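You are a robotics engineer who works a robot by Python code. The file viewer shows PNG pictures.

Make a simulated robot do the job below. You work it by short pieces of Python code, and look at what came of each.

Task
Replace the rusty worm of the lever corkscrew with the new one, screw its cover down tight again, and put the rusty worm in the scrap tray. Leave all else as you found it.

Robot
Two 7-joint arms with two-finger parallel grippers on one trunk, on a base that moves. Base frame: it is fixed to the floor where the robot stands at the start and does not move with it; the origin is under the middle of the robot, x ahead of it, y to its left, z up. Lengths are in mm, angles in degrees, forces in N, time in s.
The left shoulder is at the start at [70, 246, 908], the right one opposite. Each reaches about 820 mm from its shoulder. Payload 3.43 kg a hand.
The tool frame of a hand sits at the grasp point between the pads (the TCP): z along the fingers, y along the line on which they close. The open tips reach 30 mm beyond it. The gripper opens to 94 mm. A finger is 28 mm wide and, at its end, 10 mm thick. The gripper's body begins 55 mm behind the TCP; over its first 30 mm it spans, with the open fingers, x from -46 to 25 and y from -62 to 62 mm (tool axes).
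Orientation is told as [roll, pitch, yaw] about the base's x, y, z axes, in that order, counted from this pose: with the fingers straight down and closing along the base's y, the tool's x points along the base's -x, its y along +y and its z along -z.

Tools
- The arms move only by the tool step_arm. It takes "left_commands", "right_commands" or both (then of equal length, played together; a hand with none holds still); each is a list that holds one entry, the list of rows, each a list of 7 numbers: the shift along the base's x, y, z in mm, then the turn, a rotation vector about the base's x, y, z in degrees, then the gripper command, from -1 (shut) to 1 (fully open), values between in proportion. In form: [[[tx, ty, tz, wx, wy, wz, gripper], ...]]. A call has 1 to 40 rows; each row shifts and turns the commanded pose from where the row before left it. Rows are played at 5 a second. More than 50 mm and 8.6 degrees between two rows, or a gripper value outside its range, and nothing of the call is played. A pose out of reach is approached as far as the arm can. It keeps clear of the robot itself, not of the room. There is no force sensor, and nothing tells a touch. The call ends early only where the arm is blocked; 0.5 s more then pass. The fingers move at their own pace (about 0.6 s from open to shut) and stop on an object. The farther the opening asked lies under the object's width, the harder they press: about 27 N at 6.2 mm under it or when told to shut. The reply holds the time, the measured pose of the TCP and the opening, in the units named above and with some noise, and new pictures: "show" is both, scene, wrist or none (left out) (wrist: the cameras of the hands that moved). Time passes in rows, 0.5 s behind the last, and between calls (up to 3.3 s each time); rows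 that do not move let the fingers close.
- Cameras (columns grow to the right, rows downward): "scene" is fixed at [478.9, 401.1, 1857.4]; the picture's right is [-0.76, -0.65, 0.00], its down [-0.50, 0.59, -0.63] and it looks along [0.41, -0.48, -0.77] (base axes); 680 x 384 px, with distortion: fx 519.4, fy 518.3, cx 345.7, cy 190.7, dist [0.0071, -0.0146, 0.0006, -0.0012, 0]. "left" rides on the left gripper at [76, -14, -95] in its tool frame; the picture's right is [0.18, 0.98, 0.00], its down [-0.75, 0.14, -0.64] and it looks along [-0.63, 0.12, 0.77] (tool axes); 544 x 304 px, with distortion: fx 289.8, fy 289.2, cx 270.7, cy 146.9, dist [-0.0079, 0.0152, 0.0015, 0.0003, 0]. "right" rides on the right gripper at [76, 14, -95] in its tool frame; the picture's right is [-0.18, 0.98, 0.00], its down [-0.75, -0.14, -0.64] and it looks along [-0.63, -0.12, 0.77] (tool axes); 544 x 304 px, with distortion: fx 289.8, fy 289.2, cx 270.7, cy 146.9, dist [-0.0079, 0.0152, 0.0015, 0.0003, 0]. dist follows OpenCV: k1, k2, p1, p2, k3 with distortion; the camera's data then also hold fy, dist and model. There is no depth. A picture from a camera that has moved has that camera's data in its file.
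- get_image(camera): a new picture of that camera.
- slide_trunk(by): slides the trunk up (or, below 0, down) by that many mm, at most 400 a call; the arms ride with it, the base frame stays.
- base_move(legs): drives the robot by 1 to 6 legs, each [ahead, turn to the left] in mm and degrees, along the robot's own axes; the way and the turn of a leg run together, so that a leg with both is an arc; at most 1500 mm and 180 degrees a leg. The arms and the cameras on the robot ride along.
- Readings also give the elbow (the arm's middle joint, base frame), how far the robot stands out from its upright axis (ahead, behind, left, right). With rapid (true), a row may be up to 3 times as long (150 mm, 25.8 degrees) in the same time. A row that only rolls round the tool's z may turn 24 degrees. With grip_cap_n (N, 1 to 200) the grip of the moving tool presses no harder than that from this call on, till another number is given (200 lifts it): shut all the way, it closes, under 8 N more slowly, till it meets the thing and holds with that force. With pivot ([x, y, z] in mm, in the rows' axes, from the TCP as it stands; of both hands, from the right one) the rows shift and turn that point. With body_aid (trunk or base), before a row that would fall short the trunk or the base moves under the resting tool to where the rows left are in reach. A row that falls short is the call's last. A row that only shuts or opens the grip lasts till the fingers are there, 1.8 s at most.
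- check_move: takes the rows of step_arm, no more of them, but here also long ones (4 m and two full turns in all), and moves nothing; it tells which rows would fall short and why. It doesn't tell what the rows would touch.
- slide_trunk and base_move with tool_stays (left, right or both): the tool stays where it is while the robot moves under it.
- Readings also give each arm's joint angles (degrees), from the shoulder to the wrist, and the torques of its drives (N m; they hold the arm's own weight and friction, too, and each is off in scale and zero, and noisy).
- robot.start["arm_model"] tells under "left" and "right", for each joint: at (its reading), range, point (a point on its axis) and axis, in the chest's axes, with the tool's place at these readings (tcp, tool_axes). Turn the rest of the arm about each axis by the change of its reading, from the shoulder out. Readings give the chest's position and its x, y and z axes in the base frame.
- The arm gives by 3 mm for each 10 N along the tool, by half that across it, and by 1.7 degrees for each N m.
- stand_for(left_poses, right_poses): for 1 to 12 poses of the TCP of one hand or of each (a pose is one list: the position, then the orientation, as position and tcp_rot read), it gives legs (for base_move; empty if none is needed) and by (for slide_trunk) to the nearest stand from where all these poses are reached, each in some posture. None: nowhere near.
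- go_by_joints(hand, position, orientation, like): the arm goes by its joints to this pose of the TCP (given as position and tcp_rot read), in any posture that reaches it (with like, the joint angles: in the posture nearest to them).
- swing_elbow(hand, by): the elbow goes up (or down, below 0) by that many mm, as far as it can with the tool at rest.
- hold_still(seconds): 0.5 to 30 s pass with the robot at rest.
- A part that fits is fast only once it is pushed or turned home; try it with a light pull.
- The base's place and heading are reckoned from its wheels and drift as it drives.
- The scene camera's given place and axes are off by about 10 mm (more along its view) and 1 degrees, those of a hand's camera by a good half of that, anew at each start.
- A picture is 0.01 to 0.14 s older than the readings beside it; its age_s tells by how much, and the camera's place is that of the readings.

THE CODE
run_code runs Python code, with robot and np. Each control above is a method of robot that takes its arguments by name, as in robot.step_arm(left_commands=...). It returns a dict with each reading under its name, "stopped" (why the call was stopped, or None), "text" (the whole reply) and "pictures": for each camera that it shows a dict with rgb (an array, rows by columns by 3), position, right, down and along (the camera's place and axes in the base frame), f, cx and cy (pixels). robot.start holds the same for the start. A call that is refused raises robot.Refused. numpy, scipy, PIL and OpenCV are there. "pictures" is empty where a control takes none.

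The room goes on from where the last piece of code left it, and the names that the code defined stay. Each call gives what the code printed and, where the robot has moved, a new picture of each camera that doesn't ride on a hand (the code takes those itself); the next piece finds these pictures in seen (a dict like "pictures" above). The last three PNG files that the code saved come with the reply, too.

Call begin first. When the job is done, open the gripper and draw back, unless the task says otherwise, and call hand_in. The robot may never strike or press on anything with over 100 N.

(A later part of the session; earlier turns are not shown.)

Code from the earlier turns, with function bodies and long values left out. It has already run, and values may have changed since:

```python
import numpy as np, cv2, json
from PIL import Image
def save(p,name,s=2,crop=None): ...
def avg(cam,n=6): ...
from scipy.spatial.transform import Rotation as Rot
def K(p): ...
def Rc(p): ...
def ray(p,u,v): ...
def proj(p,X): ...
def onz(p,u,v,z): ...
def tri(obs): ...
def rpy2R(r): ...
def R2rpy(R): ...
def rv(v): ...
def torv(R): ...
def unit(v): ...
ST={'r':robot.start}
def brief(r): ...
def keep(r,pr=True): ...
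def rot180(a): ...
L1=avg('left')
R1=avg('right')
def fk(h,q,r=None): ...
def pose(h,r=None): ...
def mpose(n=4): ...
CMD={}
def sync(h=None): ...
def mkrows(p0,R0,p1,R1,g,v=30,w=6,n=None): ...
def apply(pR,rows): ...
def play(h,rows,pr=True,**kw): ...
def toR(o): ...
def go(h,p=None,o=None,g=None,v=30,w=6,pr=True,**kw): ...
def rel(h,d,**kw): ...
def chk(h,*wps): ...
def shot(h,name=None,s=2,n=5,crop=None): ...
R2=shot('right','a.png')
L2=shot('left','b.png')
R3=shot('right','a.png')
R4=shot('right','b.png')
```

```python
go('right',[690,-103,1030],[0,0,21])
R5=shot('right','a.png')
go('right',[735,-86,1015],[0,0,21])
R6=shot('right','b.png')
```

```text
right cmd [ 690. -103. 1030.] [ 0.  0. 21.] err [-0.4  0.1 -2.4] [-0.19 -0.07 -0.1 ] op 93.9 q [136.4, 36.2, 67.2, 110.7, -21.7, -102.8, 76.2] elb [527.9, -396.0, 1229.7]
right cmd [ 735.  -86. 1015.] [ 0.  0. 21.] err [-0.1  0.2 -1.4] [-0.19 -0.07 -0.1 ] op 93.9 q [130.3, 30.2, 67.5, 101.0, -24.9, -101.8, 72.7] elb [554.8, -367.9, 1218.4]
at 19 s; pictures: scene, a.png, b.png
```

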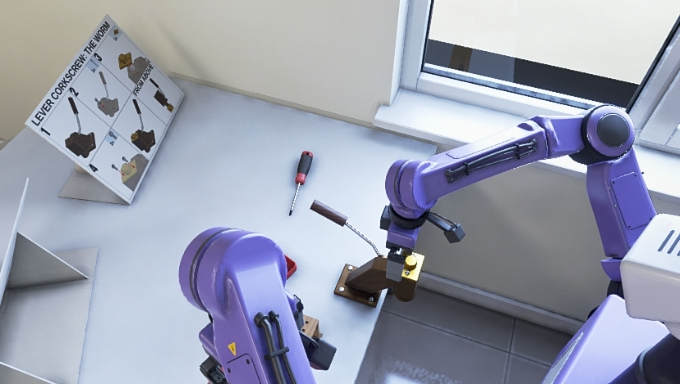

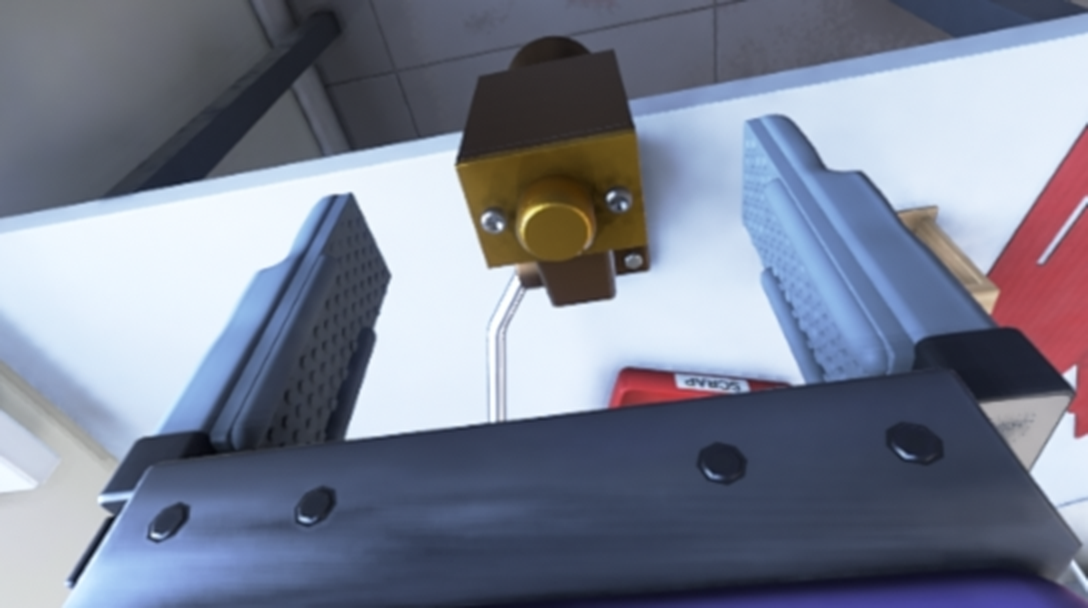

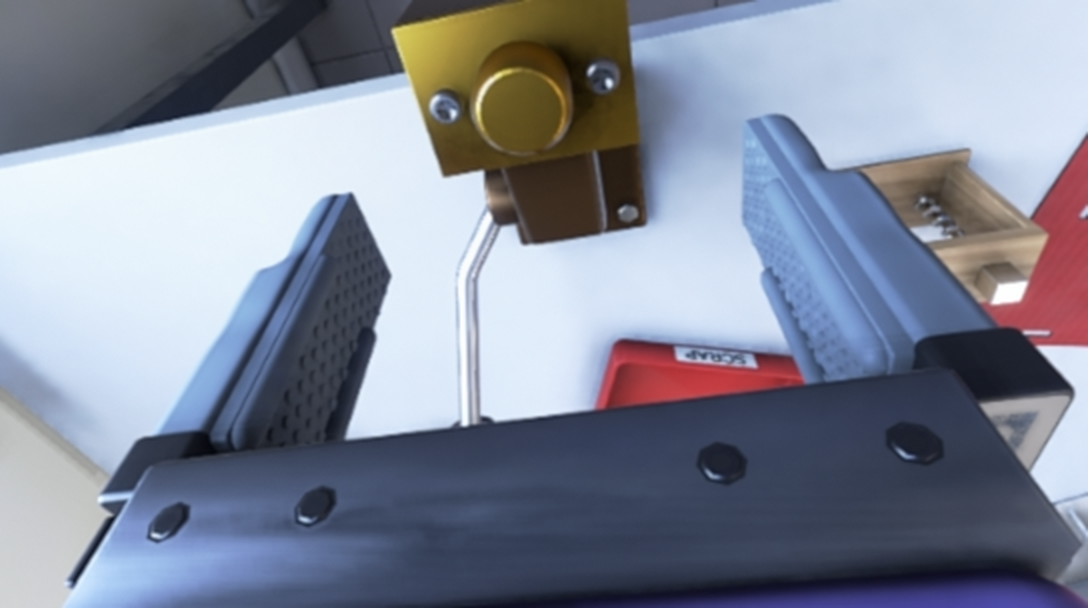

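```python
R6=shot('right',n=12)
save(R6,'a.png',9,(190,0,330,100))
save(R5,'b.png',9,(215,50,335,150))
```

```text
at 19 s; pictures: a.png, b.png
```

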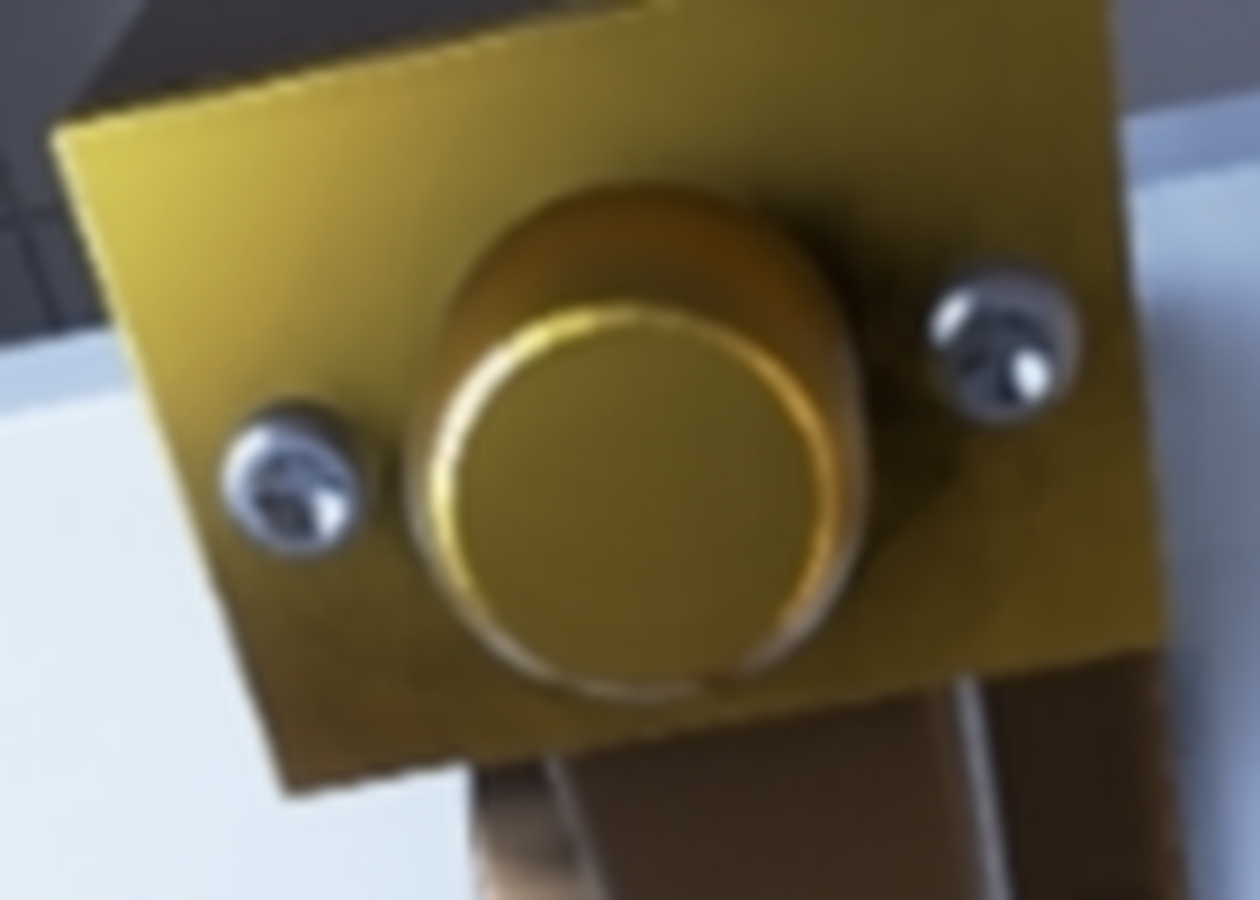

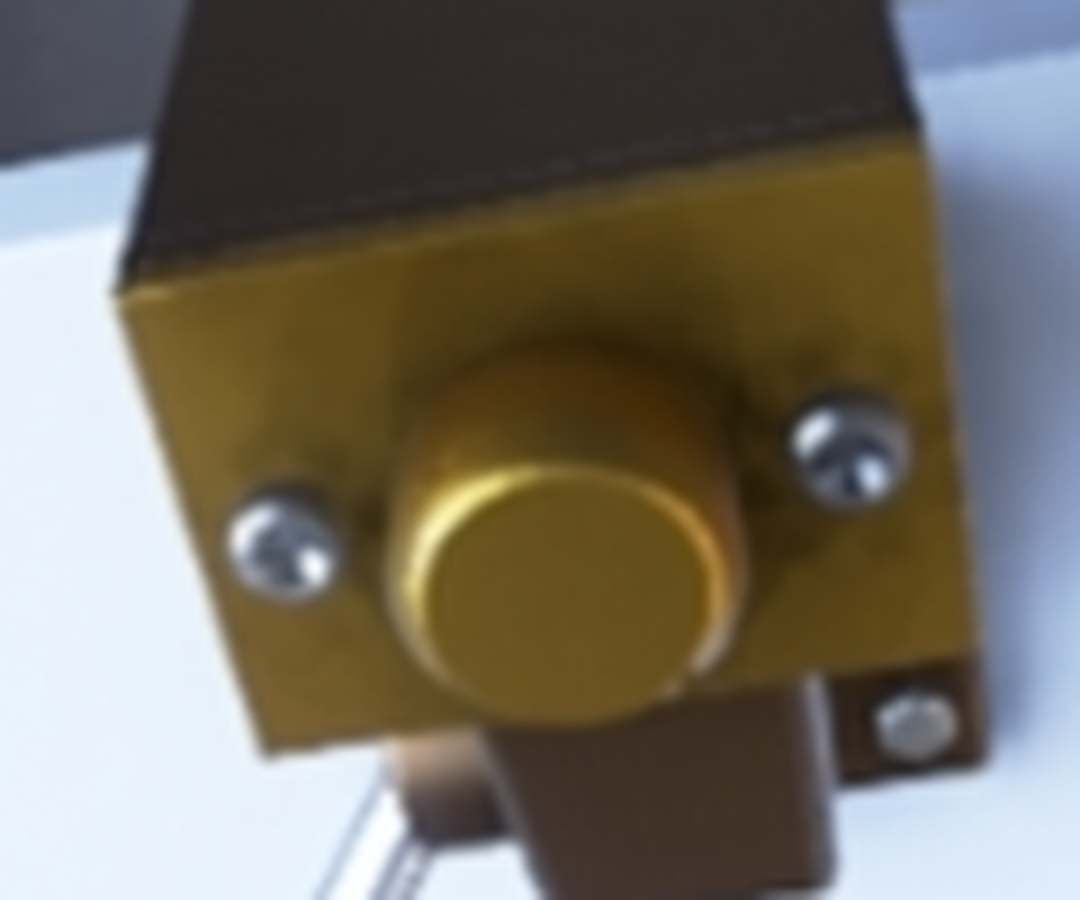

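```python
X0=np.array([717,-92,950.])
def viewpose(X,rpy,a):
    R=toR(rpy); return X-R@np.array(a,float),R
RV=[R2,R3,R4,R5,R6]
specs=[([0,0,-50],[-5,0,70]),([0,0,70],[-5,0,70]),([0,0,120],[-15,0,70]),([0,0,200],[-5,0,70]),([0,0,120],[0,0,100]),([0,-30,60],[10,0,75]),([0,25,21],[0,0,75])]
for o,a in specs:
    p,R=viewpose(X0,o,a)
    go('right',p,R,w=8)
    robot.hold_still(seconds=0.5)
    keep(robot.hold_still(seconds=0.5),False)
    RV.append(shot('right'))
def crops(views,X,half=50,s=4,cols=4,name='a.png',grid=False):
    tiles=[];org=[]
    for p in views:
        u,v=proj(p,X)[0];x0=int(round(u))-half;y0=int(round(v))-half;org.append((x0,y0))
        im=Image.fromarray(p['rgb']).crop((x0,y0,x0+2*half,y0+2*half)).resize((2*half*s,2*half*s),Image.BICUBIC);tiles.append(np.array(im))
    while len(tiles)%cols: tiles.append(np.zeros_like(tiles[0]))
    Image.fromarray(np.vstack([np.hstack(tiles[i:i+cols]) for i in range(0,len(tiles),cols)])).save(name)
    return org
print(crops(RV,X0,75,2))
```

```text
right cmd [ 713.79  -88.17 1020.  ] [  0.   0. -50.] err [-0.69  0.97 -1.5 ] [-0.06  0.08 -0.  ] op 93.9 q [147.7, 24.2, 50.9, 105.3, -15.1, -88.7, 131.0] elb [510.1, -343.7, 1278.4]
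right cmd [ 715.29  -96.7  1020.  ] [ 0.  0. 70.] err [-0.09  0.4  -0.9 ] [0.22 0.03 0.3 ] op 93.9 q [122.4, 36.3, 79.0, 105.8, -26.5, -111.4, 33.2] elb [563.3, -396.3, 1184.4]
right cmd [ 724.5  -104.99 1020.  ] [  0.   0. 120.] err [ 0.2   0.89 -1.1 ] [0.17 0.1  0.1 ] op 93.9 q [111.2, 37.6, 90.9, 104.3, -27.4, -122.9, -9.3] elb [575.1, -399.3, 1148.6]
right cmd [ 721.7   -90.29 1020.  ] [   0.    0. -160.] err [ 0.3  -0.01 -0.5 ] [0.09 0.03 0.2 ] op 93.9 q [95.9, 33.1, 108.4, 103.7, -24.4, -141.5, -72.0] elb [603.0, -380.6, 1092.6]
right cmd [ 717.  -92. 1050.] [  0.   0. 120.] err [-0.2  0.4  0. ] [-0.09 -0.05 -0.2 ] op 93.9 q [117.6, 34.9, 88.4, 102.2, -22.3, -122.7, -8.6] elb [573.8, -387.8, 1174.6]
right cmd [ 702.58 -116.98 1019.95] [  0. -30.  60.] err [-0.18 -1.12  1.55] [ 0.13  0.22 -0.15] op 93.9 q [113.8, 62.1, 88.3, 126.6, -49.0, -81.6, 29.7] elb [496.3, -490.0, 1124.3]
right cmd [ 746.59  -80.64 1017.97] [-0. 25. 21.] err [-0.89  0.34  0.33] [0.13 0.16 0.22] op 93.9 q [126.7, 13.6, 59.3, 75.7, 9.8, -131.5, 76.6] elb [588.1, -287.5, 1217.1]
[(217, 7), (209, -46), (223, 33), (204, 30), (190, -29), (199, 5), (194, 5), (201, 17), (198, 3), (194, -24), (192, -22), (196, -5)]
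at 43 s; pictures: scene, a.png
```

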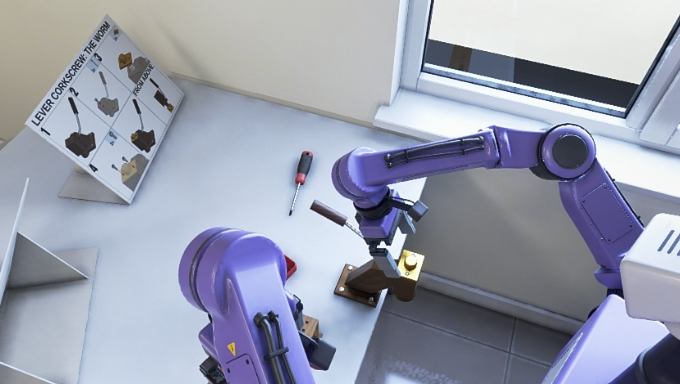

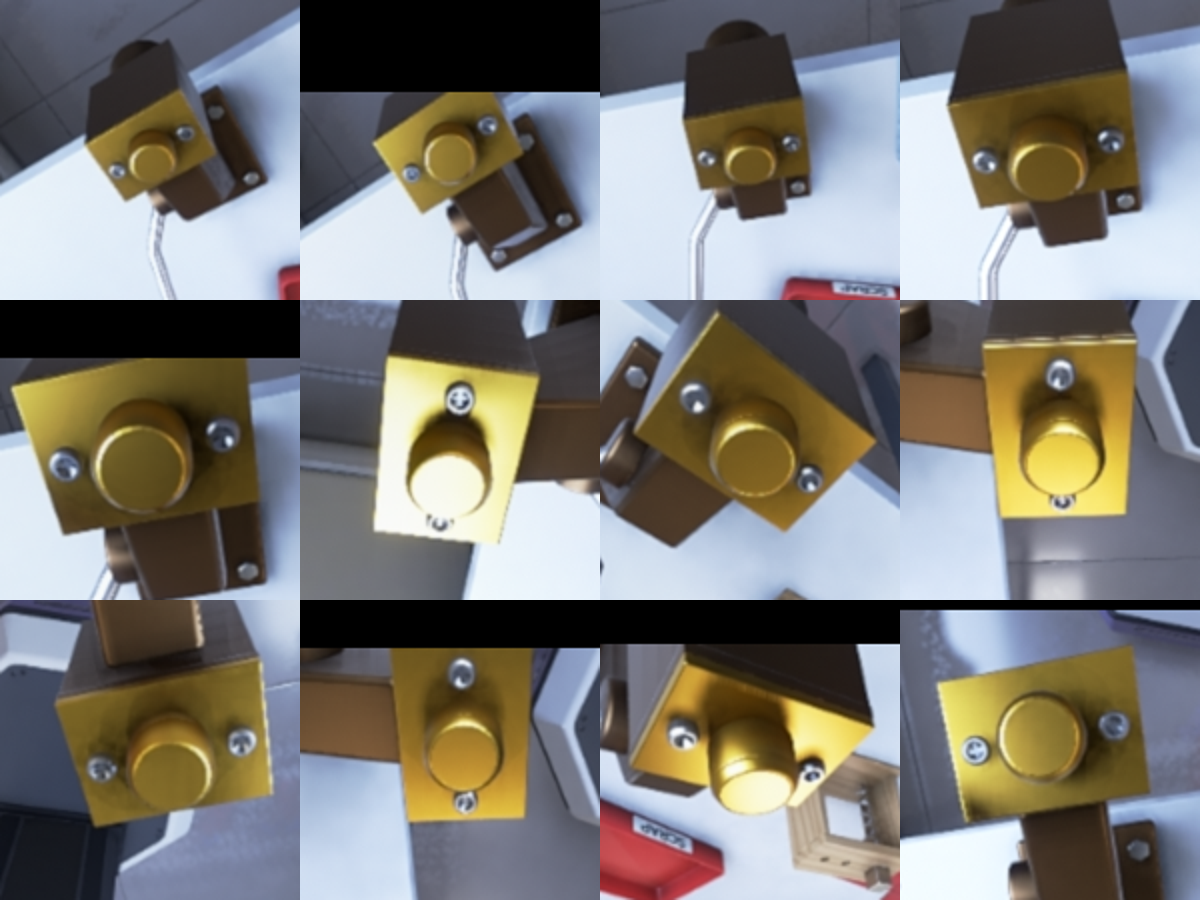

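```python
from scipy.optimize import least_squares
org=crops(RV,X0,75,2,name='tmp.jpg')
picks={3:dict(NR=(948,104),NL=(1126,72),FR=(980,208),sR=(985,160),sL=(1110,141)),
4:dict(NR=(13,386),FR=(63,534),FL=(259,500),sR=(64,466),sL=(223,435)),
5:dict(NL=(387,356),FL=(538,375),NR=(374,531),FR=(499,544),sL=(459,399)),
6:dict(NR=(718,310),FR=(635,431),FL=(785,532),NL=(874,441),sR=(695,398),sL=(810,479)),
7:dict(FR=(984,346),NR=(1135,343),FL=(1002,518),NL=(1126,515),sR=(1060,376)),
8:dict(FL=(55,699),FR=(261,658),NL=(95,828),NR=(272,793),sL=(101,769),sR=(241,742)),
9:dict(FL=(408,820),NL=(524,818),sR=(460,673),sL=(465,803)),
10:dict(NR=(686,662),FR=(628,766),NL=(872,724),sR=(682,734)),
11:dict(NR=(939,683),NL=(1132,645),FR=(965,821),FL=(1151,793),sR=(974,750),sL=(1114,725)),
0:dict(NR=(85,147),NL=(181,89),FR=(126,201),sR=(117,171),sL=(185,133)),
2:dict(NR=(684,120),NL=(802,98),FR=(701,190),sR=(707,158),sL=(791,144))}
def mos2uv(i,xy,org,half,s,cols=4):
    return np.array([org[i][0]+(xy[0]-(i%cols)*2*half*s)/s-0.5,org[i][1]+(xy[1]-(i//cols)*2*half*s)/s-0.5])
OBS=[(RV[i],n,mos2uv(i,xy,org,75,2)) for i,d in picks.items() for n,xy in d.items()]
NOM={}
for h,sg in [('left',-1),('right',1)]:
    al=unit([-76,-14*sg,95]); ri=unit([-14*sg,76,0]); dn=np.cross(al,ri)
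    NOM[h]=(np.array([76,14*sg,-95.]),np.array([ri,dn,al]).T)
    print(NOM[h][1].T)
CAL={'left':np.zeros(6),'right':np.zeros(6)}
def tpose(p,mode='mix'):
    if mode=='cmd': return p['tcp'],p['R']
    if mode=='meas': return p['meas']
    if mode=='fk': return p['fk']
    if 'mix' not in p: p['mix']=((p['meas'][0]+p['fk'][0])/2,Rot.from_matrix([p['meas'][1],p['fk'][1]]).mean().as_matrix())
    return p['mix']
def cam(p,cal=None,mode='mix',d=None):
    h=p['h'];cal=CAL[h] if cal is None else cal; t,R=tpose(p,mode)
    if d is not None: t=t+d[:3];R=rv(d[3:])@R
    C=R@rv(cal[3:])@NOM[h][1]; q=dict(p); q['position']=t+R@(NOM[h][0]+cal[:3]); q['right'],q['down'],q['along']=C.T
    return q
def ba(obs,mode,hs=('right',)):
    names=sorted({o[1] for o in obs}); X=np.array([tri([(cam(o[0]),*o[2]) for o in obs if o[1]==n])[0] for n in names])
    def f(x):
        c={h:x[6*i:6*i+6] for i,h in enumerate(hs)};P=x[6*len(hs):].reshape(-1,3)
        return np.concatenate([proj(cam(p,c.get(p['h']),mode),P[names.index(n)])[0]-uv for p,n,uv in obs]+[c[h]/np.array([5,5,5,.6,.6,.6])*.7 for h in hs])
    s=least_squares(f,np.r_[np.zeros(6*len(hs)),X.ravel()])
    print(mode,'rms',np.sqrt(np.mean(s.fun**2)),s.x[:6*len(hs)])
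    return s.x[:6*len(hs)],dict(zip(names,s.x[6*len(hs):].reshape(-1,3))),s
for mode in ['cmd','meas','fk','mix']:
    c,P,s=ba(OBS,mode)
print(P)
for p in RV: print(p['meas'][0]-p['tcp'],p['fk'][0]-p['tcp'],torv(p['meas'][1]@p['R'].T),torv(p['fk'][1]@p['R'].T))
```

```text
[[ 0.18  0.98  0.  ]
 [-0.76  0.14 -0.63]
 [-0.62  0.11  0.78]]
[[-0.18  0.98  0.  ]
 [-0.76 -0.14 -0.63]
 [-0.62 -0.11  0.78]]
cmd rms 0.8035861123109398 [-0.22  2.31 -2.28  0.82 -0.87  1.92]
meas rms 0.8681840333974442 [ 0.4   1.22 -4.84  0.58 -0.87  1.35]
fk rms 0.8277465098067324 [ 0.35 -0.33 -4.28  0.69 -0.59  0.11]
mix rms 0.6912317455858978 [ 0.29  0.42 -4.26  0.64 -0.75  0.71]
{'FL': array([727.23, -59.68, 952.44]), 'FR': array([ 748.8 , -116.11,  952.51]), 'NL': array([686.17, -75.8 , 953.06]), 'NR': array([ 707.72, -131.46,  952.95]), 'sL': array([709.5 , -75.64, 956.55]), 'sR': array([ 725.28, -116.39,  955.97])}
[-1.3 -0.7 -1.3] [ 0.6  -1.79 -1.17] [-0.1 -0.3 -0.2] [-0.17 -0.05 -0.24]
[ 0.8 -1.6 -1.2] [ 1.74 -2.09 -0.56] [ 0.   0.2 -0.1] [-0.05  0.09 -0.15]
[ 0.  -0.9  0. ] [ 1.46 -1.77 -1.56] [-0.32 -0.01  0.1 ] [-0.29 -0.08  0.08]
[-0.4  0.1 -2.4] [ 0.39  0.27 -2.52] [-0.19 -0.07 -0.1 ] [-0.28 -0.09 -0.05]
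[-0.1  0.2 -1.4] [-0.44  0.61 -2.5 ] [-0.19 -0.07 -0.1 ] [-0.1  -0.05 -0.13]
[-0.59  1.07 -1.4 ] [ 0.48  1.35 -0.04] [-0.06  0.08  0.2 ] [-0.08  0.08  0.13]
[-0.09  0.4  -1.  ] [ 0.77  0.31 -1.02] [ 0.19 -0.07 -0.1 ] [0.18 0.15 0.07]
[ 0.2   1.39 -1.  ] [ 1.79  0.49 -0.55] [0.09 0.05 0.  ] [-0.06  0.1   0.01]
[ 0.4  -0.01 -0.4 ] [-0.18  0.23 -0.51] [ 0.06  0.13 -0.  ] [-0.02 -0.01  0.01]
[-0.1  0.3  0. ] [-1.17  1.07 -0.43] [ 0.  0. -0.] [-0.06  0.05 -0.04]
[-0.08 -1.02  1.25] [-0.64  0.62 -0.9 ] [-0.04  0.33 -0.05] [ 0.09  0.28 -0.11]
[-0.89  0.14 -0.07] [0.46 0.53 0.79] [0.17 0.07 0.22] [0.07 0.07 0.27]
at 43 s; pictures: none, as the robot has not moved
```

```python
for h,VV in [('right',RV),('left',[L2])]:
    ts=[];Rs=[]
    for p in VV:
        t,R=p['meas']; ts.append(R.T@(p['position']-t)); Rs.append(R.T@Rc(p))
    print(h,np.mean(ts,0),np.std(ts,0)); M=Rot.from_matrix(Rs).mean().as_matrix(); print(np.array2string(M.T,precision=4))
    NOM[h]=(np.mean(ts,0),M)
go('right',[740,-90,1100],[0,0,21])
go('right',[800,-350,1120],[0,0,0])
X0=np.array([717.5,-95.8,953.])
chk('left',([700,-80,1100],[0,0,0]))
```

```text
right [ 76.57  14.38 -95.3 ] [0.88 0.8  0.76]
[[-0.1843  0.9829 -0.0004]
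 [-0.754  -0.1416 -0.6415]
 [-0.6305 -0.1179  0.7672]]
left [ 77.25 -13.64 -96.58] [0. 0. 0.]
[[ 0.1846  0.9828  0.0002]
 [-0.753   0.1416 -0.6426]
 [-0.6316  0.1185  0.7662]]
right cmd [ 740.  -90. 1100.] [-0.  0. 21.] err [ 0.7 -1.  -0.5] [-0.02 -0.22  0.1 ] op 93.9 q [136.7, 27.8, 69.8, 90.9, -11.7, -115.2, 74.2] elb [537.8, -357.4, 1249.2]
right cmd [ 800. -350. 1120.] [0. 0. 0.] err [ 0.2 -0.3  1.1] [-0.1 -0.1  0.1] op 93.9 q [140.6, 48.3, 57.0, 76.1, -12.7, -132.4, 70.3] elb [495.4, -445.9, 1210.0]
every row is in reach
at 47 s; pictures: scene
```

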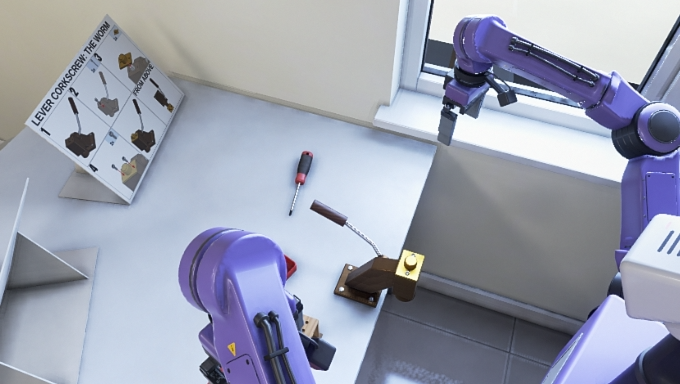

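```python
NOM['right']=(np.array([76.4,14.3,-95.4]),NOM['right'][1]); NOM['left']=(np.array([76.4,-14.3,-95.4]),NOM['left'][1])
go('left',[720,100,1150],[0,0,0])
go('left',[700,-80,1100],[0,0,0])
LV=[]
specs=[([0,0,21],[-15,0,70]),([0,0,-30],[-5,0,70]),([0,0,-80],[-5,0,100]),([0,0,-120],[-5,0,70]),([0,0,-170],[-5,0,70]),([0,0,-100],[-30,0,70]),([0,-30,-60],[10,0,75]),([0,25,-10],[0,0,75])]
for o,a in specs:
    p,R=viewpose(X0,o,a)
    go('left',p,R,w=8)
    keep(robot.hold_still(seconds=0.5),False)
    LV.append(shot('left'))
org=crops(LV,X0,75,2);print(org)
```

```text
left cmd [ 720.  100. 1150.] [-0.  0. -0.] err [-2.4 -1.6 -1.2] [-0.   0.  -0.2] op 94.2 q [154.0, 23.1, 55.0, 88.9, 3.4, -114.0, 85.9] elb [484.8, 337.5, 1297.4]
left cmd [ 700.  -80. 1100.] [-0.  0. -0.] err [-2.8 -0.3  0.9] [-0.   0.  -0.1] op 94.2 q [146.5, -2.9, 61.8, 75.1, 4.6, -103.8, 92.6] elb [517.7, 206.6, 1291.0]
left cmd [ 703.5  -101.18 1023.  ] [ 0.  0. 21.] err [-1.9   1.28 -0.2 ] [-0.  0.  0.] op 94.2 q [145.2, -9.2, 54.9, 79.3, 1.7, -87.9, 105.9] elb [519.3, 176.3, 1279.9]
left cmd [ 713.17  -93.3  1023.  ] [  0.   0. -30.] err [0.13 0.4  1.2 ] [-0.04  0.14  0.1 ] op 94.2 q [134.9, -3.0, 65.1, 78.4, -10.9, -95.3, 65.0] elb [563.2, 203.9, 1249.3]
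left cmd [ 716.63  -90.88 1053.  ] [  0.   0. -80.] err [-0.53  0.98  0.4 ] [-0.02  0.1  -0.1 ] op 94.2 q [126.9, 0.0, 77.6, 74.5, -16.2, -109.1, 25.5] elb [583.7, 217.2, 1225.4]
left cmd [ 720.    -91.47 1023.  ] [   0.    0. -120.] err [-0.4   0.67 -0.2 ] [-0.09  0.05  0.  ] op 94.2 q [116.0, 1.9, 86.3, 77.4, -26.7, -113.5, -7.1] elb [609.9, 225.4, 1182.5]
left cmd [ 722.42  -94.93 1023.  ] [   0.    0. -170.] err [-0.22  0.33  0.7 ] [ 0.03  0.41 -0.  ] op 94.2 q [105.9, 0.4, 97.9, 75.5, -31.0, -126.9, -47.1] elb [625.5, 219.0, 1139.0]
left cmd [ 722.71  -66.26 1023.  ] [   0.    0. -100.] err [-1.51  0.36 -1.2 ] [-0.03 -0.2   0.2 ] op 94.2 q [120.1, 6.2, 81.3, 82.1, -25.0, -108.5, 8.6] elb [603.1, 250.9, 1199.8]
left cmd [ 703.08  -70.82 1022.95] [  0. -30. -60.] err [-1.78 -0.28 -0.05] [-0.17 -0.1  -0.1 ] op 94.2 q [123.5, 24.5, 80.0, 110.4, -54.8, -66.3, 44.3] elb [584.7, 337.3, 1206.7]
left cmd [ 748.71 -101.3  1020.97] [ -0.  25. -10.] err [-1.01  1.7   0.13] [-0.2  -0.07 -0.02] op 94.2 q [117.2, -20.4, 59.5, 34.3, 29.3, -143.2, 97.5] elb [587.6, 121.4, 1166.1]
[(186, 18), (193, 4), (193, -17), (196, 5), (196, 1), (188, 38), (200, -23), (194, -6)]
at 69 s; pictures: scene, a.png
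```

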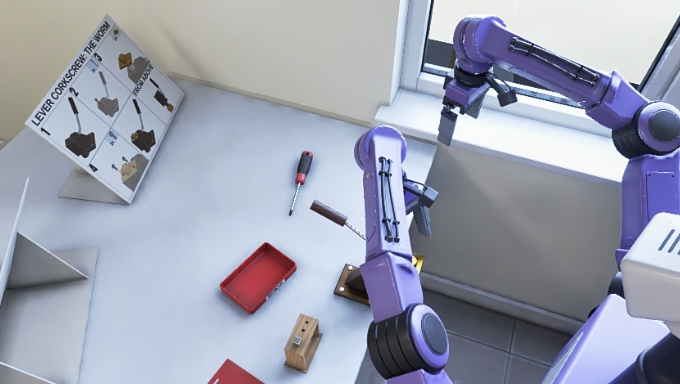

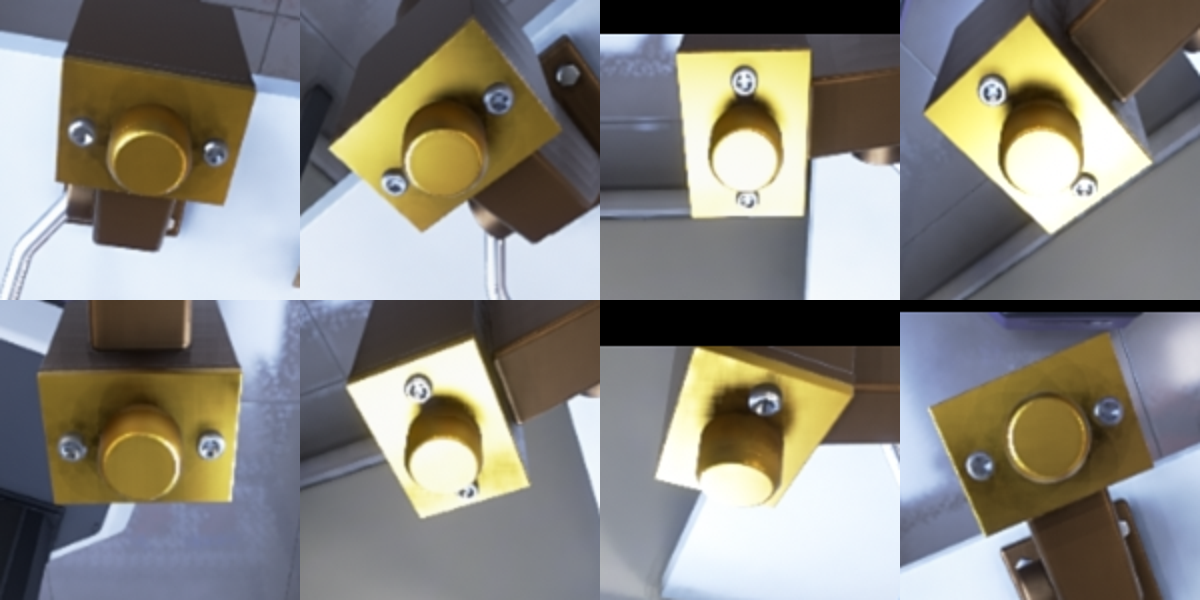

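```python
picksL={0:dict(NR=(62,57),NL=(254,88),FR=(56,182),FL=(224,205),sR=(82,132),sL=(216,153)),
1:dict(NR=(329,147),NL=(474,19),FR=(421,233),FL=(561,129),sR=(394,183),sL=(499,99)),
2:dict(NL=(677,53),FL=(810,50),NR=(692,218),FR=(807,216),sL=(744,81)),
3:dict(NL=(925,112),FL=(1029,15),NR=(1049,234),FR=(1152,161),sL=(992,91),sR=(1084,187)),
4:dict(FL=(38,372),FR=(241,373),NL=(55,502),NR=(231,502),sL=(72,448),sR=(210,446)),
5:dict(NL=(347,384),FL=(473,338),NR=(422,517),FR=(529,485),sL=(417,389)),
6:dict(FL=(853,386),NR=(655,480),sL=(764,401)),
7:dict(NR=(928,408),NL=(1110,333),FR=(985,538),FL=(1154,467),sR=(980,466),sL=(1108,411))}
OBSL=[(LV[i],n,mos2uv(i,xy,org,75,2)) for i,d in picksL.items() for n,xy in d.items()]
def tpose(p,mode='mix'):
    if mode=='cmd': return p['tcp'],p['R']
    if mode=='meas': return p['meas']
    if mode=='fk': return p['fk']
    if 'mix3' not in p:
        Rcam=Rot.from_matrix(Rc(p)@NOM[p['h']][1].T).as_matrix()
        R=Rot.from_matrix([p['meas'][1],p['fk'][1],Rcam]).mean().as_matrix()
        p['camt']=p['position']-R@NOM[p['h']][0]
        p['mix3']=((p['meas'][0]+p['fk'][0]+p['camt'])/3,R)
    if mode=='camt': return p['camt'],p['mix3'][1]
    if mode=='mix4': return (p['mix3'][0]*3+p['tcp'])/4,p['mix3'][1]
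    return p['mix3']
for mode in ['cmd','meas','fk','camt','mix','mix4']:
    c,P,s=ba(OBS+OBSL,mode,('right','left'))
def ba2(obs,hs=('right','left'),sp=0.5,sr=0.1,px=0.35,mode='mix'):
    names=sorted({o[1] for o in obs}); X=np.array([tri([(cam(o[0]),*o[2]) for o in obs if o[1]==n])[0] for n in names])
    views=[]; 
    for o in obs:
        if not any(o[0] is v for v in views): views.append(o[0])
    nh=6*len(hs);nP=3*len(names)
    def f(x):
        c={h:x[6*i:6*i+6] for i,h in enumerate(hs)};P=x[nh:nh+nP].reshape(-1,3);D=x[nh+nP:].reshape(-1,6);res=[]
        for v,d in zip(views,D):
            q=cam(v,c.get(v['h']),mode,d); oo=[o for o in obs if o[0] is v]
            res.append(((proj(q,[P[names.index(o[1])] for o in oo])-np.array([o[2] for o in oo]))/px).ravel())
        return np.concatenate(res+[c[h]/np.array([4,4,4,.5,.5,.5]) for h in hs]+[(D/np.array([sp]*3+[sr]*3)).ravel()])
    s=least_squares(f,np.r_[np.zeros(nh),X.ravel(),np.zeros(6*len(views))],loss='soft_l1',f_scale=2)
    sd=np.sqrt(np.diag(np.linalg.inv(s.jac.T@s.jac)))
    print('px rms',np.sqrt(np.mean((s.fun[:2*len(obs)]*px)**2)),'cal',s.x[:nh],'sd',sd[:nh])
    return s.x[:nh],dict(zip(names,s.x[nh:nh+nP].reshape(-1,3))),s.x[nh+nP:].reshape(-1,6)
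c,P,D=ba2(OBS+OBSL);print(P);print(D)
```

```text
cmd rms 0.8322355908466584 [-0.44  2.09 -0.07  1.1  -0.25  1.05 -0.86  2.83 -2.89 -0.36 -0.18  0.69]
meas rms 0.9215587754294358 [ 0.29  1.13 -4.03  0.57 -0.12  1.    1.35  2.49 -5.83 -0.39 -0.43  0.83]
fk rms 0.9078941692956042 [-0.49 -1.   -2.53  0.28  0.16  0.29 -0.94  2.32 -3.92 -0.2  -0.09  0.63]
camt rms 0.9260830491472875 [-1.24  0.02 -3.36  0.32  0.18  0.83 -0.95  5.56 -6.89  0.63  0.29  1.05]
mix rms 0.7008899676672958 [-0.55 -0.05 -2.93  0.37  0.04  0.7  -0.23  3.43 -5.17  0.01 -0.12  0.81]
mix4 rms 0.6651843325451102 [-0.58  0.25 -2.17  0.48 -0.01  0.77 -0.31  3.3  -4.44 -0.09 -0.16  0.81]
px rms 0.47157489127218244 cal [-1.91  0.   -2.46  0.33  0.33  0.84 -2.6   3.55 -5.14  0.02  0.54  0.84] sd [0.75 0.65 1.33 0.19 0.17 0.29 1.01 0.92 1.39 0.23 0.27 0.32]
{'FL': array([726.76, -60.12, 951.74]), 'FR': array([ 747.8 , -115.89,  952.39]), 'NL': array([686.3, -75.6, 952.4]), 'NR': array([ 707.1 , -131.  ,  952.98]), 'sL': array([709.24, -75.61, 956.07]), 'sR': array([ 724.71, -116.07,  955.56])}
[[-0.06  0.18  0.59 -0.01  0.    0.02]
 [-0.43  0.02 -0.34 -0.02  0.02  0.06]
 [-0.65  0.51  0.01  0.03 -0.   -0.12]
 [ 0.08  0.11  0.09 -0.03 -0.01  0.07]
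 [-0.2  -0.36 -0.05 -0.05 -0.01 -0.06]
 [-0.73  0.21 -0.42  0.01  0.   -0.  ]
 [ 0.32 -0.12 -0.35 -0.02 -0.04 -0.03]
 [-0.19 -0.14  0.04  0.05  0.05 -0.  ]
 [ 0.38 -0.23 -0.34 -0.02 -0.02  0.1 ]
 [ 0.44  0.03  0.17  0.01 -0.07 -0.02]
 [ 0.19  0.4   0.44  0.04 -0.04  0.01]
 [ 0.54 -0.3   0.08 -0.02  0.02 -0.08]
 [-0.19  0.02 -0.17  0.    0.01  0.1 ]
 [ 0.24 -0.77 -0.17 -0.02 -0.01 -0.04]
 [ 0.03  0.26  0.89 -0.    0.    0.03]
 [-0.06 -0.27  0.13  0.03  0.01  0.08]
 [ 0.19  0.41  0.74 -0.03  0.01 -0.  ]
 [ 0.4   0.01 -0.56  0.08 -0.04 -0.05]
 [-0.42 -0.07 -0.51 -0.01  0.   -0.02]]
at 69 s; pictures: none, as the robot has not moved
```

```python
CAL['right']=c[:6].copy();CAL['left']=c[6:].copy()
go('left',[740,-80,1100],[0,0,0])
go('left',[720,60,1150],[0,0,0])
go('right',[760,-250,1150],[0,0,0],g=1)
FO=shot('right')
play('right',[[0,0,0,0,0,0,-0.6]]*3)
FH=shot('right')
play('right',[[0,0,0,0,0,0,-1]]*3)
FC=shot('right')
save(FH,'a.png',6,(190,40,370,220));save(FC,'b.png',6,(190,40,370,220))
for p in [FO,FH,FC]:
    q=cam(p);t,R=tpose(p);print(proj(q,[t+R@np.array(a) for a in [[14,0,30],[0,0,30],[-14,0,30],[14,0,0],[0,47,30],[0,-47,30]]]))
```

```text
left cmd [ 740.  -80. 1100.] [ 0.  0. -0.] err [-0.5  0.3  0.1] [-0.1 -0.3  0.2] op 94.2 q [139.9, -5.4, 62.2, 64.7, 2.3, -108.8, 92.2] elb [543.4, 193.2, 1268.1]
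left cmd [ 720.   60. 1150.] [ 0.  0. -0.] err [ 0.5  1.2 -0.6] [-0.2 -0.3  0.1] op 94.2 q [149.5, 19.0, 60.6, 85.0, 2.2, -114.5, 90.7] elb [504.7, 315.2, 1294.0]
right cmd [ 760. -250. 1150.] [0. 0. 0.] err [ 0.1 -2.3 -2.2] [-0.  -0.   0.1] op 93.9 q [147.8, 41.6, 56.3, 85.5, -4.6, -128.8, 81.6] elb [484.7, -421.3, 1247.9]
right cmd [ 760. -250. 1150.] [0. 0. 0.] err [ 0.5 -2.6 -2.7] [0.1 0.  0.1] op 18.7 q [147.7, 41.6, 56.3, 85.5, -4.6, -128.8, 81.5] elb [484.9, -417.4, 1246.2]
right cmd [ 760. -250. 1150.] [0. 0. 0.] err [ 0.3 -2.  -2.1] [0.1 0.  0.1] op 0.0 q [147.8, 41.5, 56.3, 85.4, -4.4, -128.8, 81.6] elb [484.1, -417.5, 1245.5]
[[268.21  76.38]
 [273.84 101.35]
 [278.84 123.54]
 [267.22 110.24]
 [368.76  85.06]
 [186.58 116.47]]
[[268.21  76.38]
 [273.84 101.35]
 [278.84 123.54]
 [267.22 110.24]
 [368.76  85.06]
 [186.58 116.47]]
[[268.21  76.38]
 [273.84 101.35]
 [278.84 123.54]
 [267.22 110.24]
 [368.76  85.06]
 [186.58 116.47]]
at 76 s; pictures: scene, a.png, b.png
```

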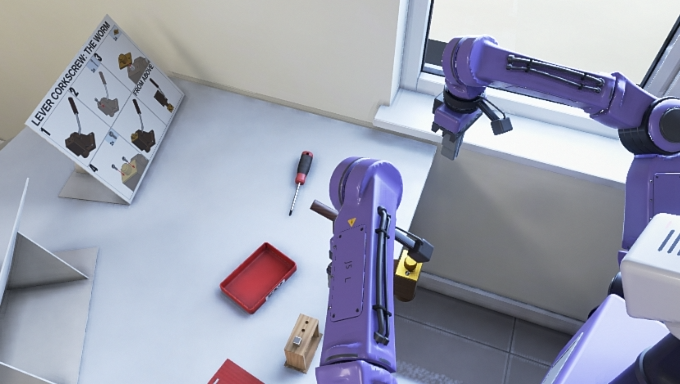

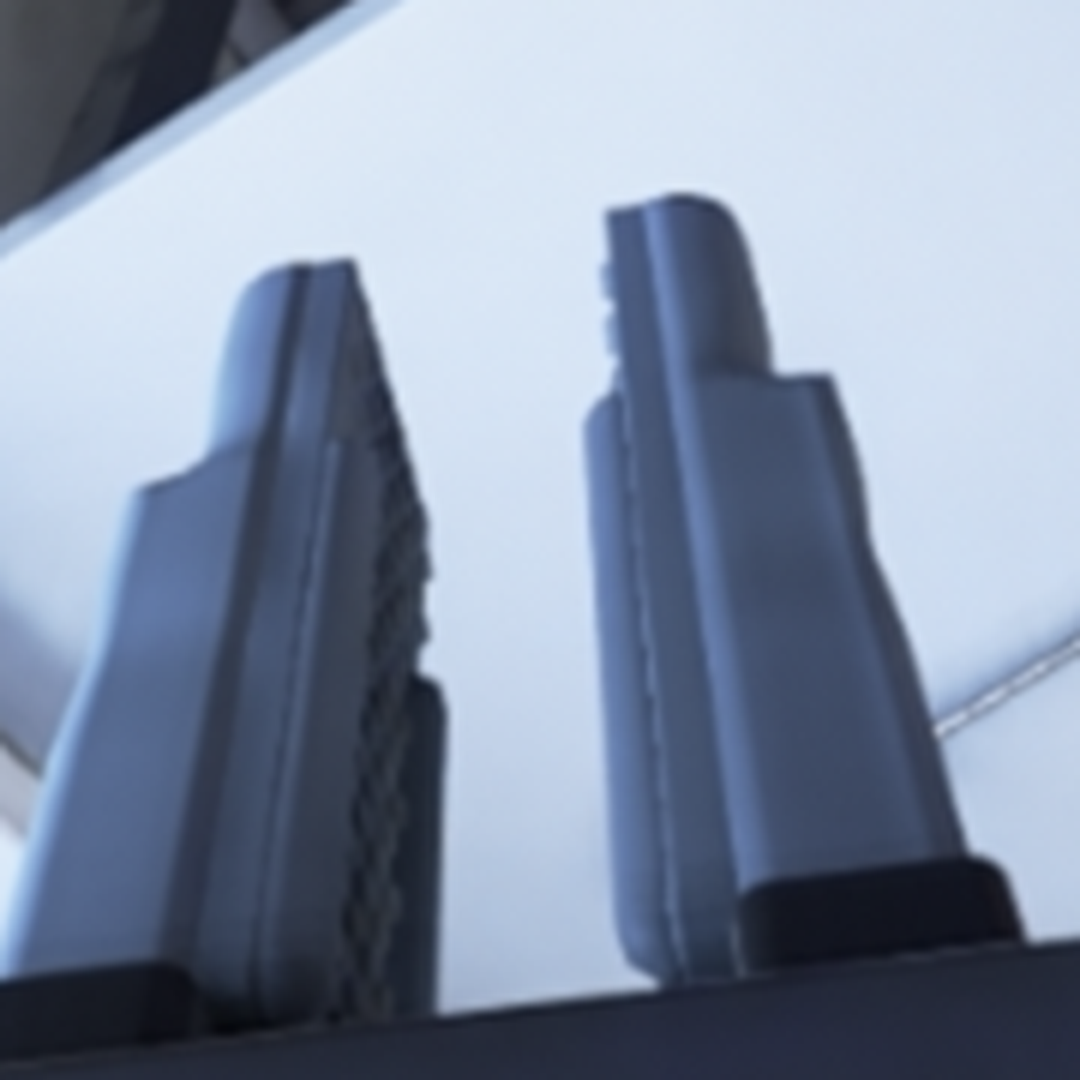

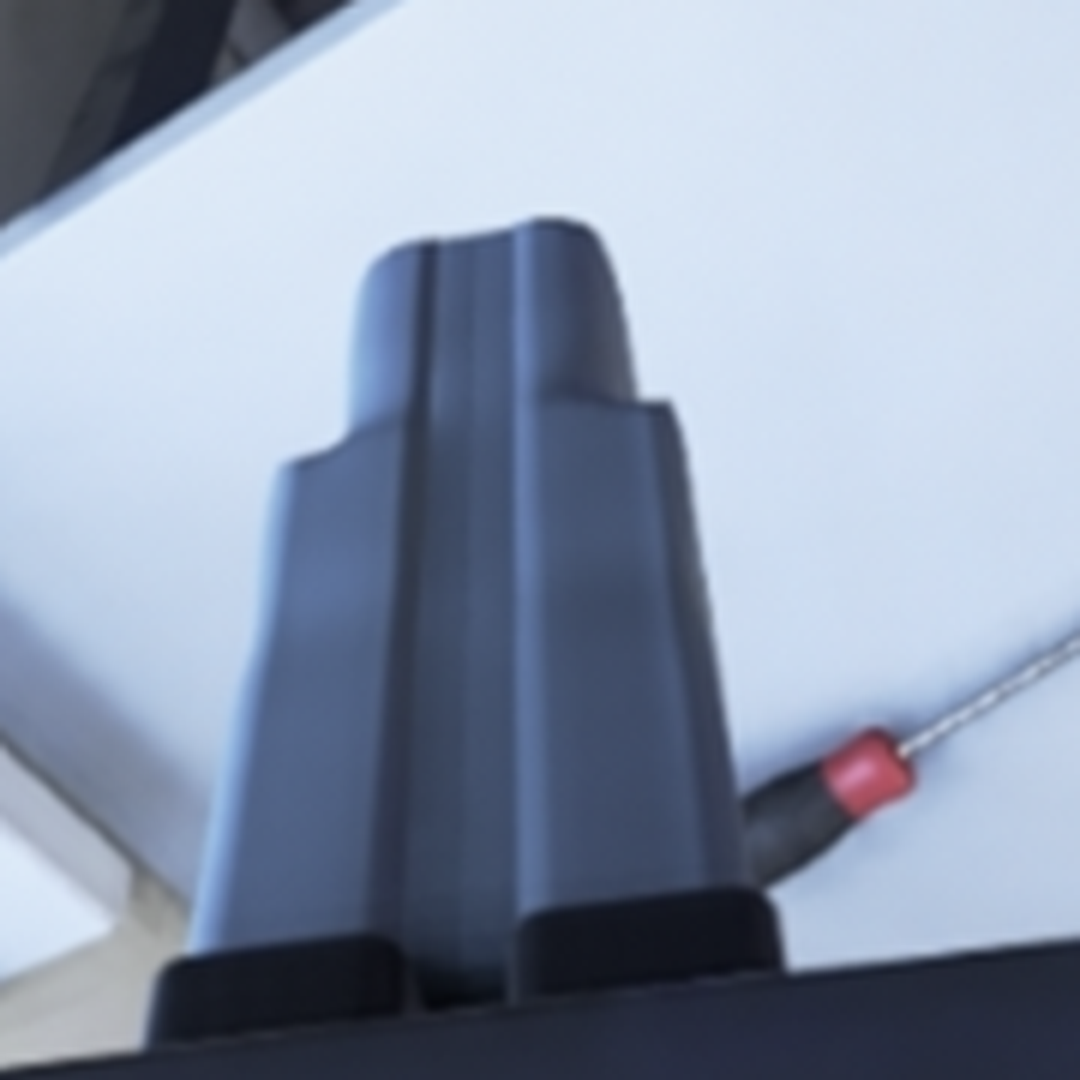

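```python
LO=shot('left')
def cropsuv(items,half=12,s=12,cols=4,name='a.png'):
    tiles=[];org=[]
    for p,(u,v) in items:
        x0=int(round(u))-half;y0=int(round(v))-half;org.append((x0,y0))
        im=np.array(Image.fromarray(p['rgb']).crop((x0,y0,x0+2*half,y0+2*half)).resize((2*half*s,2*half*s),Image.BICUBIC));im[:1]=0;im[:,:1]=0;tiles.append(im)
    while len(tiles)%cols: tiles.append(np.zeros_like(tiles[0]))
    Image.fromarray(np.vstack([np.hstack(tiles[i:i+cols]) for i in range(0,len(tiles),cols)])).save(name)
    return org
items=[(FO,(176,97)),(FO,(195,136)),(FO,(372,60)),(FO,(371,109)),(LO,(170,60)),(LO,(173,109)),(LO,(366,90)),(LO,(348,132))]
org=cropsuv(items)
for p in [FO,LO]:
    q=cam(p);t,R=tpose(p);print(proj(q,[t+R@np.array(a) for a in [[14,-47,30],[-14,-47,30],[14,47,30],[-14,47,30]]]))
```

```text
[[175.95  93.49]
 [196.07 136.99]
 [369.12  57.86]
 [368.45 109.1 ]]
[[171.54  56.34]
 [173.83 107.25]
 [363.98  87.23]
 [345.43 131.62]]
at 76 s; pictures: a.png
```

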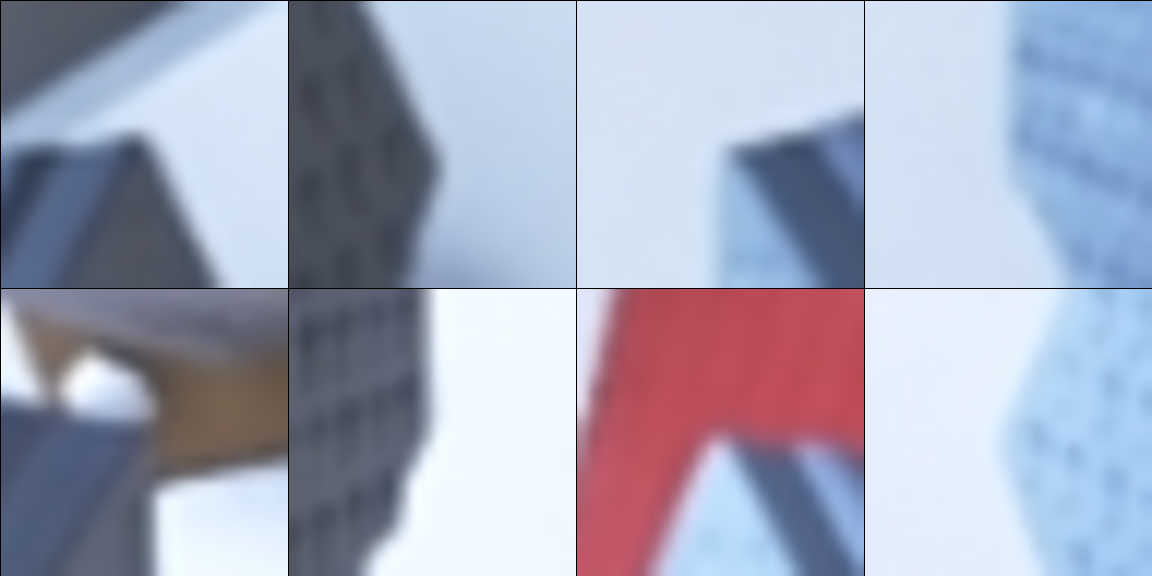

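```python
fp=[(147,131),(443,165),(724,146),(1008,175),(153,420),(433,435),(718,431),(1000,445)]
FUV=[mos2uv(i,xy,org,12,12) for i,xy in enumerate(fp)]
print(FUV)
def projtool(h,cal,A):
    C=rv(cal[3:])@NOM[h][1]; q=dict(FO); q['position']=NOM[h][0]+cal[:3]; q['right'],q['down'],q['along']=C.T
    return proj(q,A)
def ba3(obs,sp=0.5,sr=0.1,px=0.4,mode='mix'):
    hs=('right','left')
    names=sorted({o[1] for o in obs}); X=np.array([tri([(cam(o[0]),*o[2]) for o in obs if o[1]==n])[0] for n in names])
    views=[]
    for o in obs:
        if not any(o[0] is v for v in views): views.append(o[0])
    nh=15;nP=3*len(names)
    def f(x):
        c={h:x[6*i:6*i+6] for i,h in enumerate(hs)};P=x[nh:nh+nP].reshape(-1,3);D=x[nh+nP:].reshape(-1,6);res=[]
        for v,d in zip(views,D):
            q=cam(v,c.get(v['h']),mode,d); oo=[o for o in obs if o[0] is v]
            res.append(((proj(q,[P[names.index(o[1])] for o in oo])-np.array([o[2] for o in oo]))/px).ravel())
        w,y,z=14+x[12],47+x[13],30+x[14];A=[[w,-y,z],[-w,-y,z],[w,y,z],[-w,y,z]]
        res.append(((projtool('right',c['right'],A)-FUV[:4])/0.3).ravel());res.append(((projtool('left',c['left'],A)-FUV[4:])/0.3).ravel())
        return np.concatenate(res+[x[12:15]/np.array([1,.5,.7])]+[c[h]/np.array([4,4,4,.5,.5,.5]) for h in hs]+[(D/np.array([sp]*3+[sr]*3)).ravel()])
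    s=least_squares(f,np.r_[np.zeros(nh),X.ravel(),np.zeros(6*len(views))],loss='soft_l1',f_scale=2)
    sd=np.sqrt(np.diag(np.linalg.inv(s.jac.T@s.jac)))
    print('px rms',np.sqrt(np.mean((s.fun[:2*len(obs)]*px)**2)),'finger res',s.fun[2*len(obs):2*len(obs)+16]*.3,'\ncal',s.x[:nh],'\nsd',sd[:nh])
    return s.x[:nh],dict(zip(names,s.x[nh:nh+nP].reshape(-1,3))),s.x[nh+nP:].reshape(-1,6)
c,P,D=ba3(OBS+OBSL);print(P)
CAL['right']=c[:6].copy();CAL['left']=c[6:12].copy()
ALLV=[R2,R3,R4,R5,R6]+RV[5:]+LV+[L2,LO,FO]
guess=dict(b1=[834.2,-13.3,805.5],h2=[800.4,121.6,888])
for n,X in guess.items():
    it=[(p,proj(cam(p),X)[0]) for p in ALLV]; it=[(i,p,uv) for i,(p,uv) in enumerate(it) if 0<uv[0]<544 and 0<uv[1]<215 and (np.array(X)-p['position'])@p['along']>0]
    print(n,[i[0] for i in it]); o=cropsuv([i[1:] for i in it],16,6,6,n+'.png'); guess[n]=(it,o)
```

```text
[array([175.75,  95.42]), array([195.42, 137.25]), array([371.83,  59.67]), array([370.5 , 111.08]), array([170.25,  58.5 ]), array([172.58, 108.75]), array([365.33,  89.42]), array([346.83, 132.58])]
px rms 0.48781105040159267 finger res [-0.17 -0.16 -0.03  0.79 -0.19  0.19 -0.02 -0.83  0.   -0.08  0.08 -0.27 -0.02 -0.01 -0.06  0.29] 
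cal [-1.63 -0.71 -1.33  0.31  0.2   0.65 -2.15  2.8  -3.75 -0.22  0.31  0.77 -0.3   0.23 -0.71] 
sd [0.6  0.45 1.04 0.14 0.15 0.1  0.75 0.62 1.07 0.19 0.22 0.12 0.12 0.31 0.57]
{'FL': array([726.75, -60.26, 951.35]), 'FR': array([ 747.82, -115.84,  952.07]), 'NL': array([686.43, -75.76, 951.9 ]), 'NR': array([ 707.27, -130.99,  952.59]), 'sL': array([709.31, -75.74, 955.6 ]), 'sR': array([ 724.8 , -116.07,  955.15])}
b1 [0, 1, 2, 3, 4, 6, 7, 9, 10, 11, 12, 13, 19, 20, 21, 22]
h2 [0, 1, 2, 3, 4, 7, 9, 10, 11, 12, 19, 20, 21]
at 76 s; pictures: b1.png, h2.png
```

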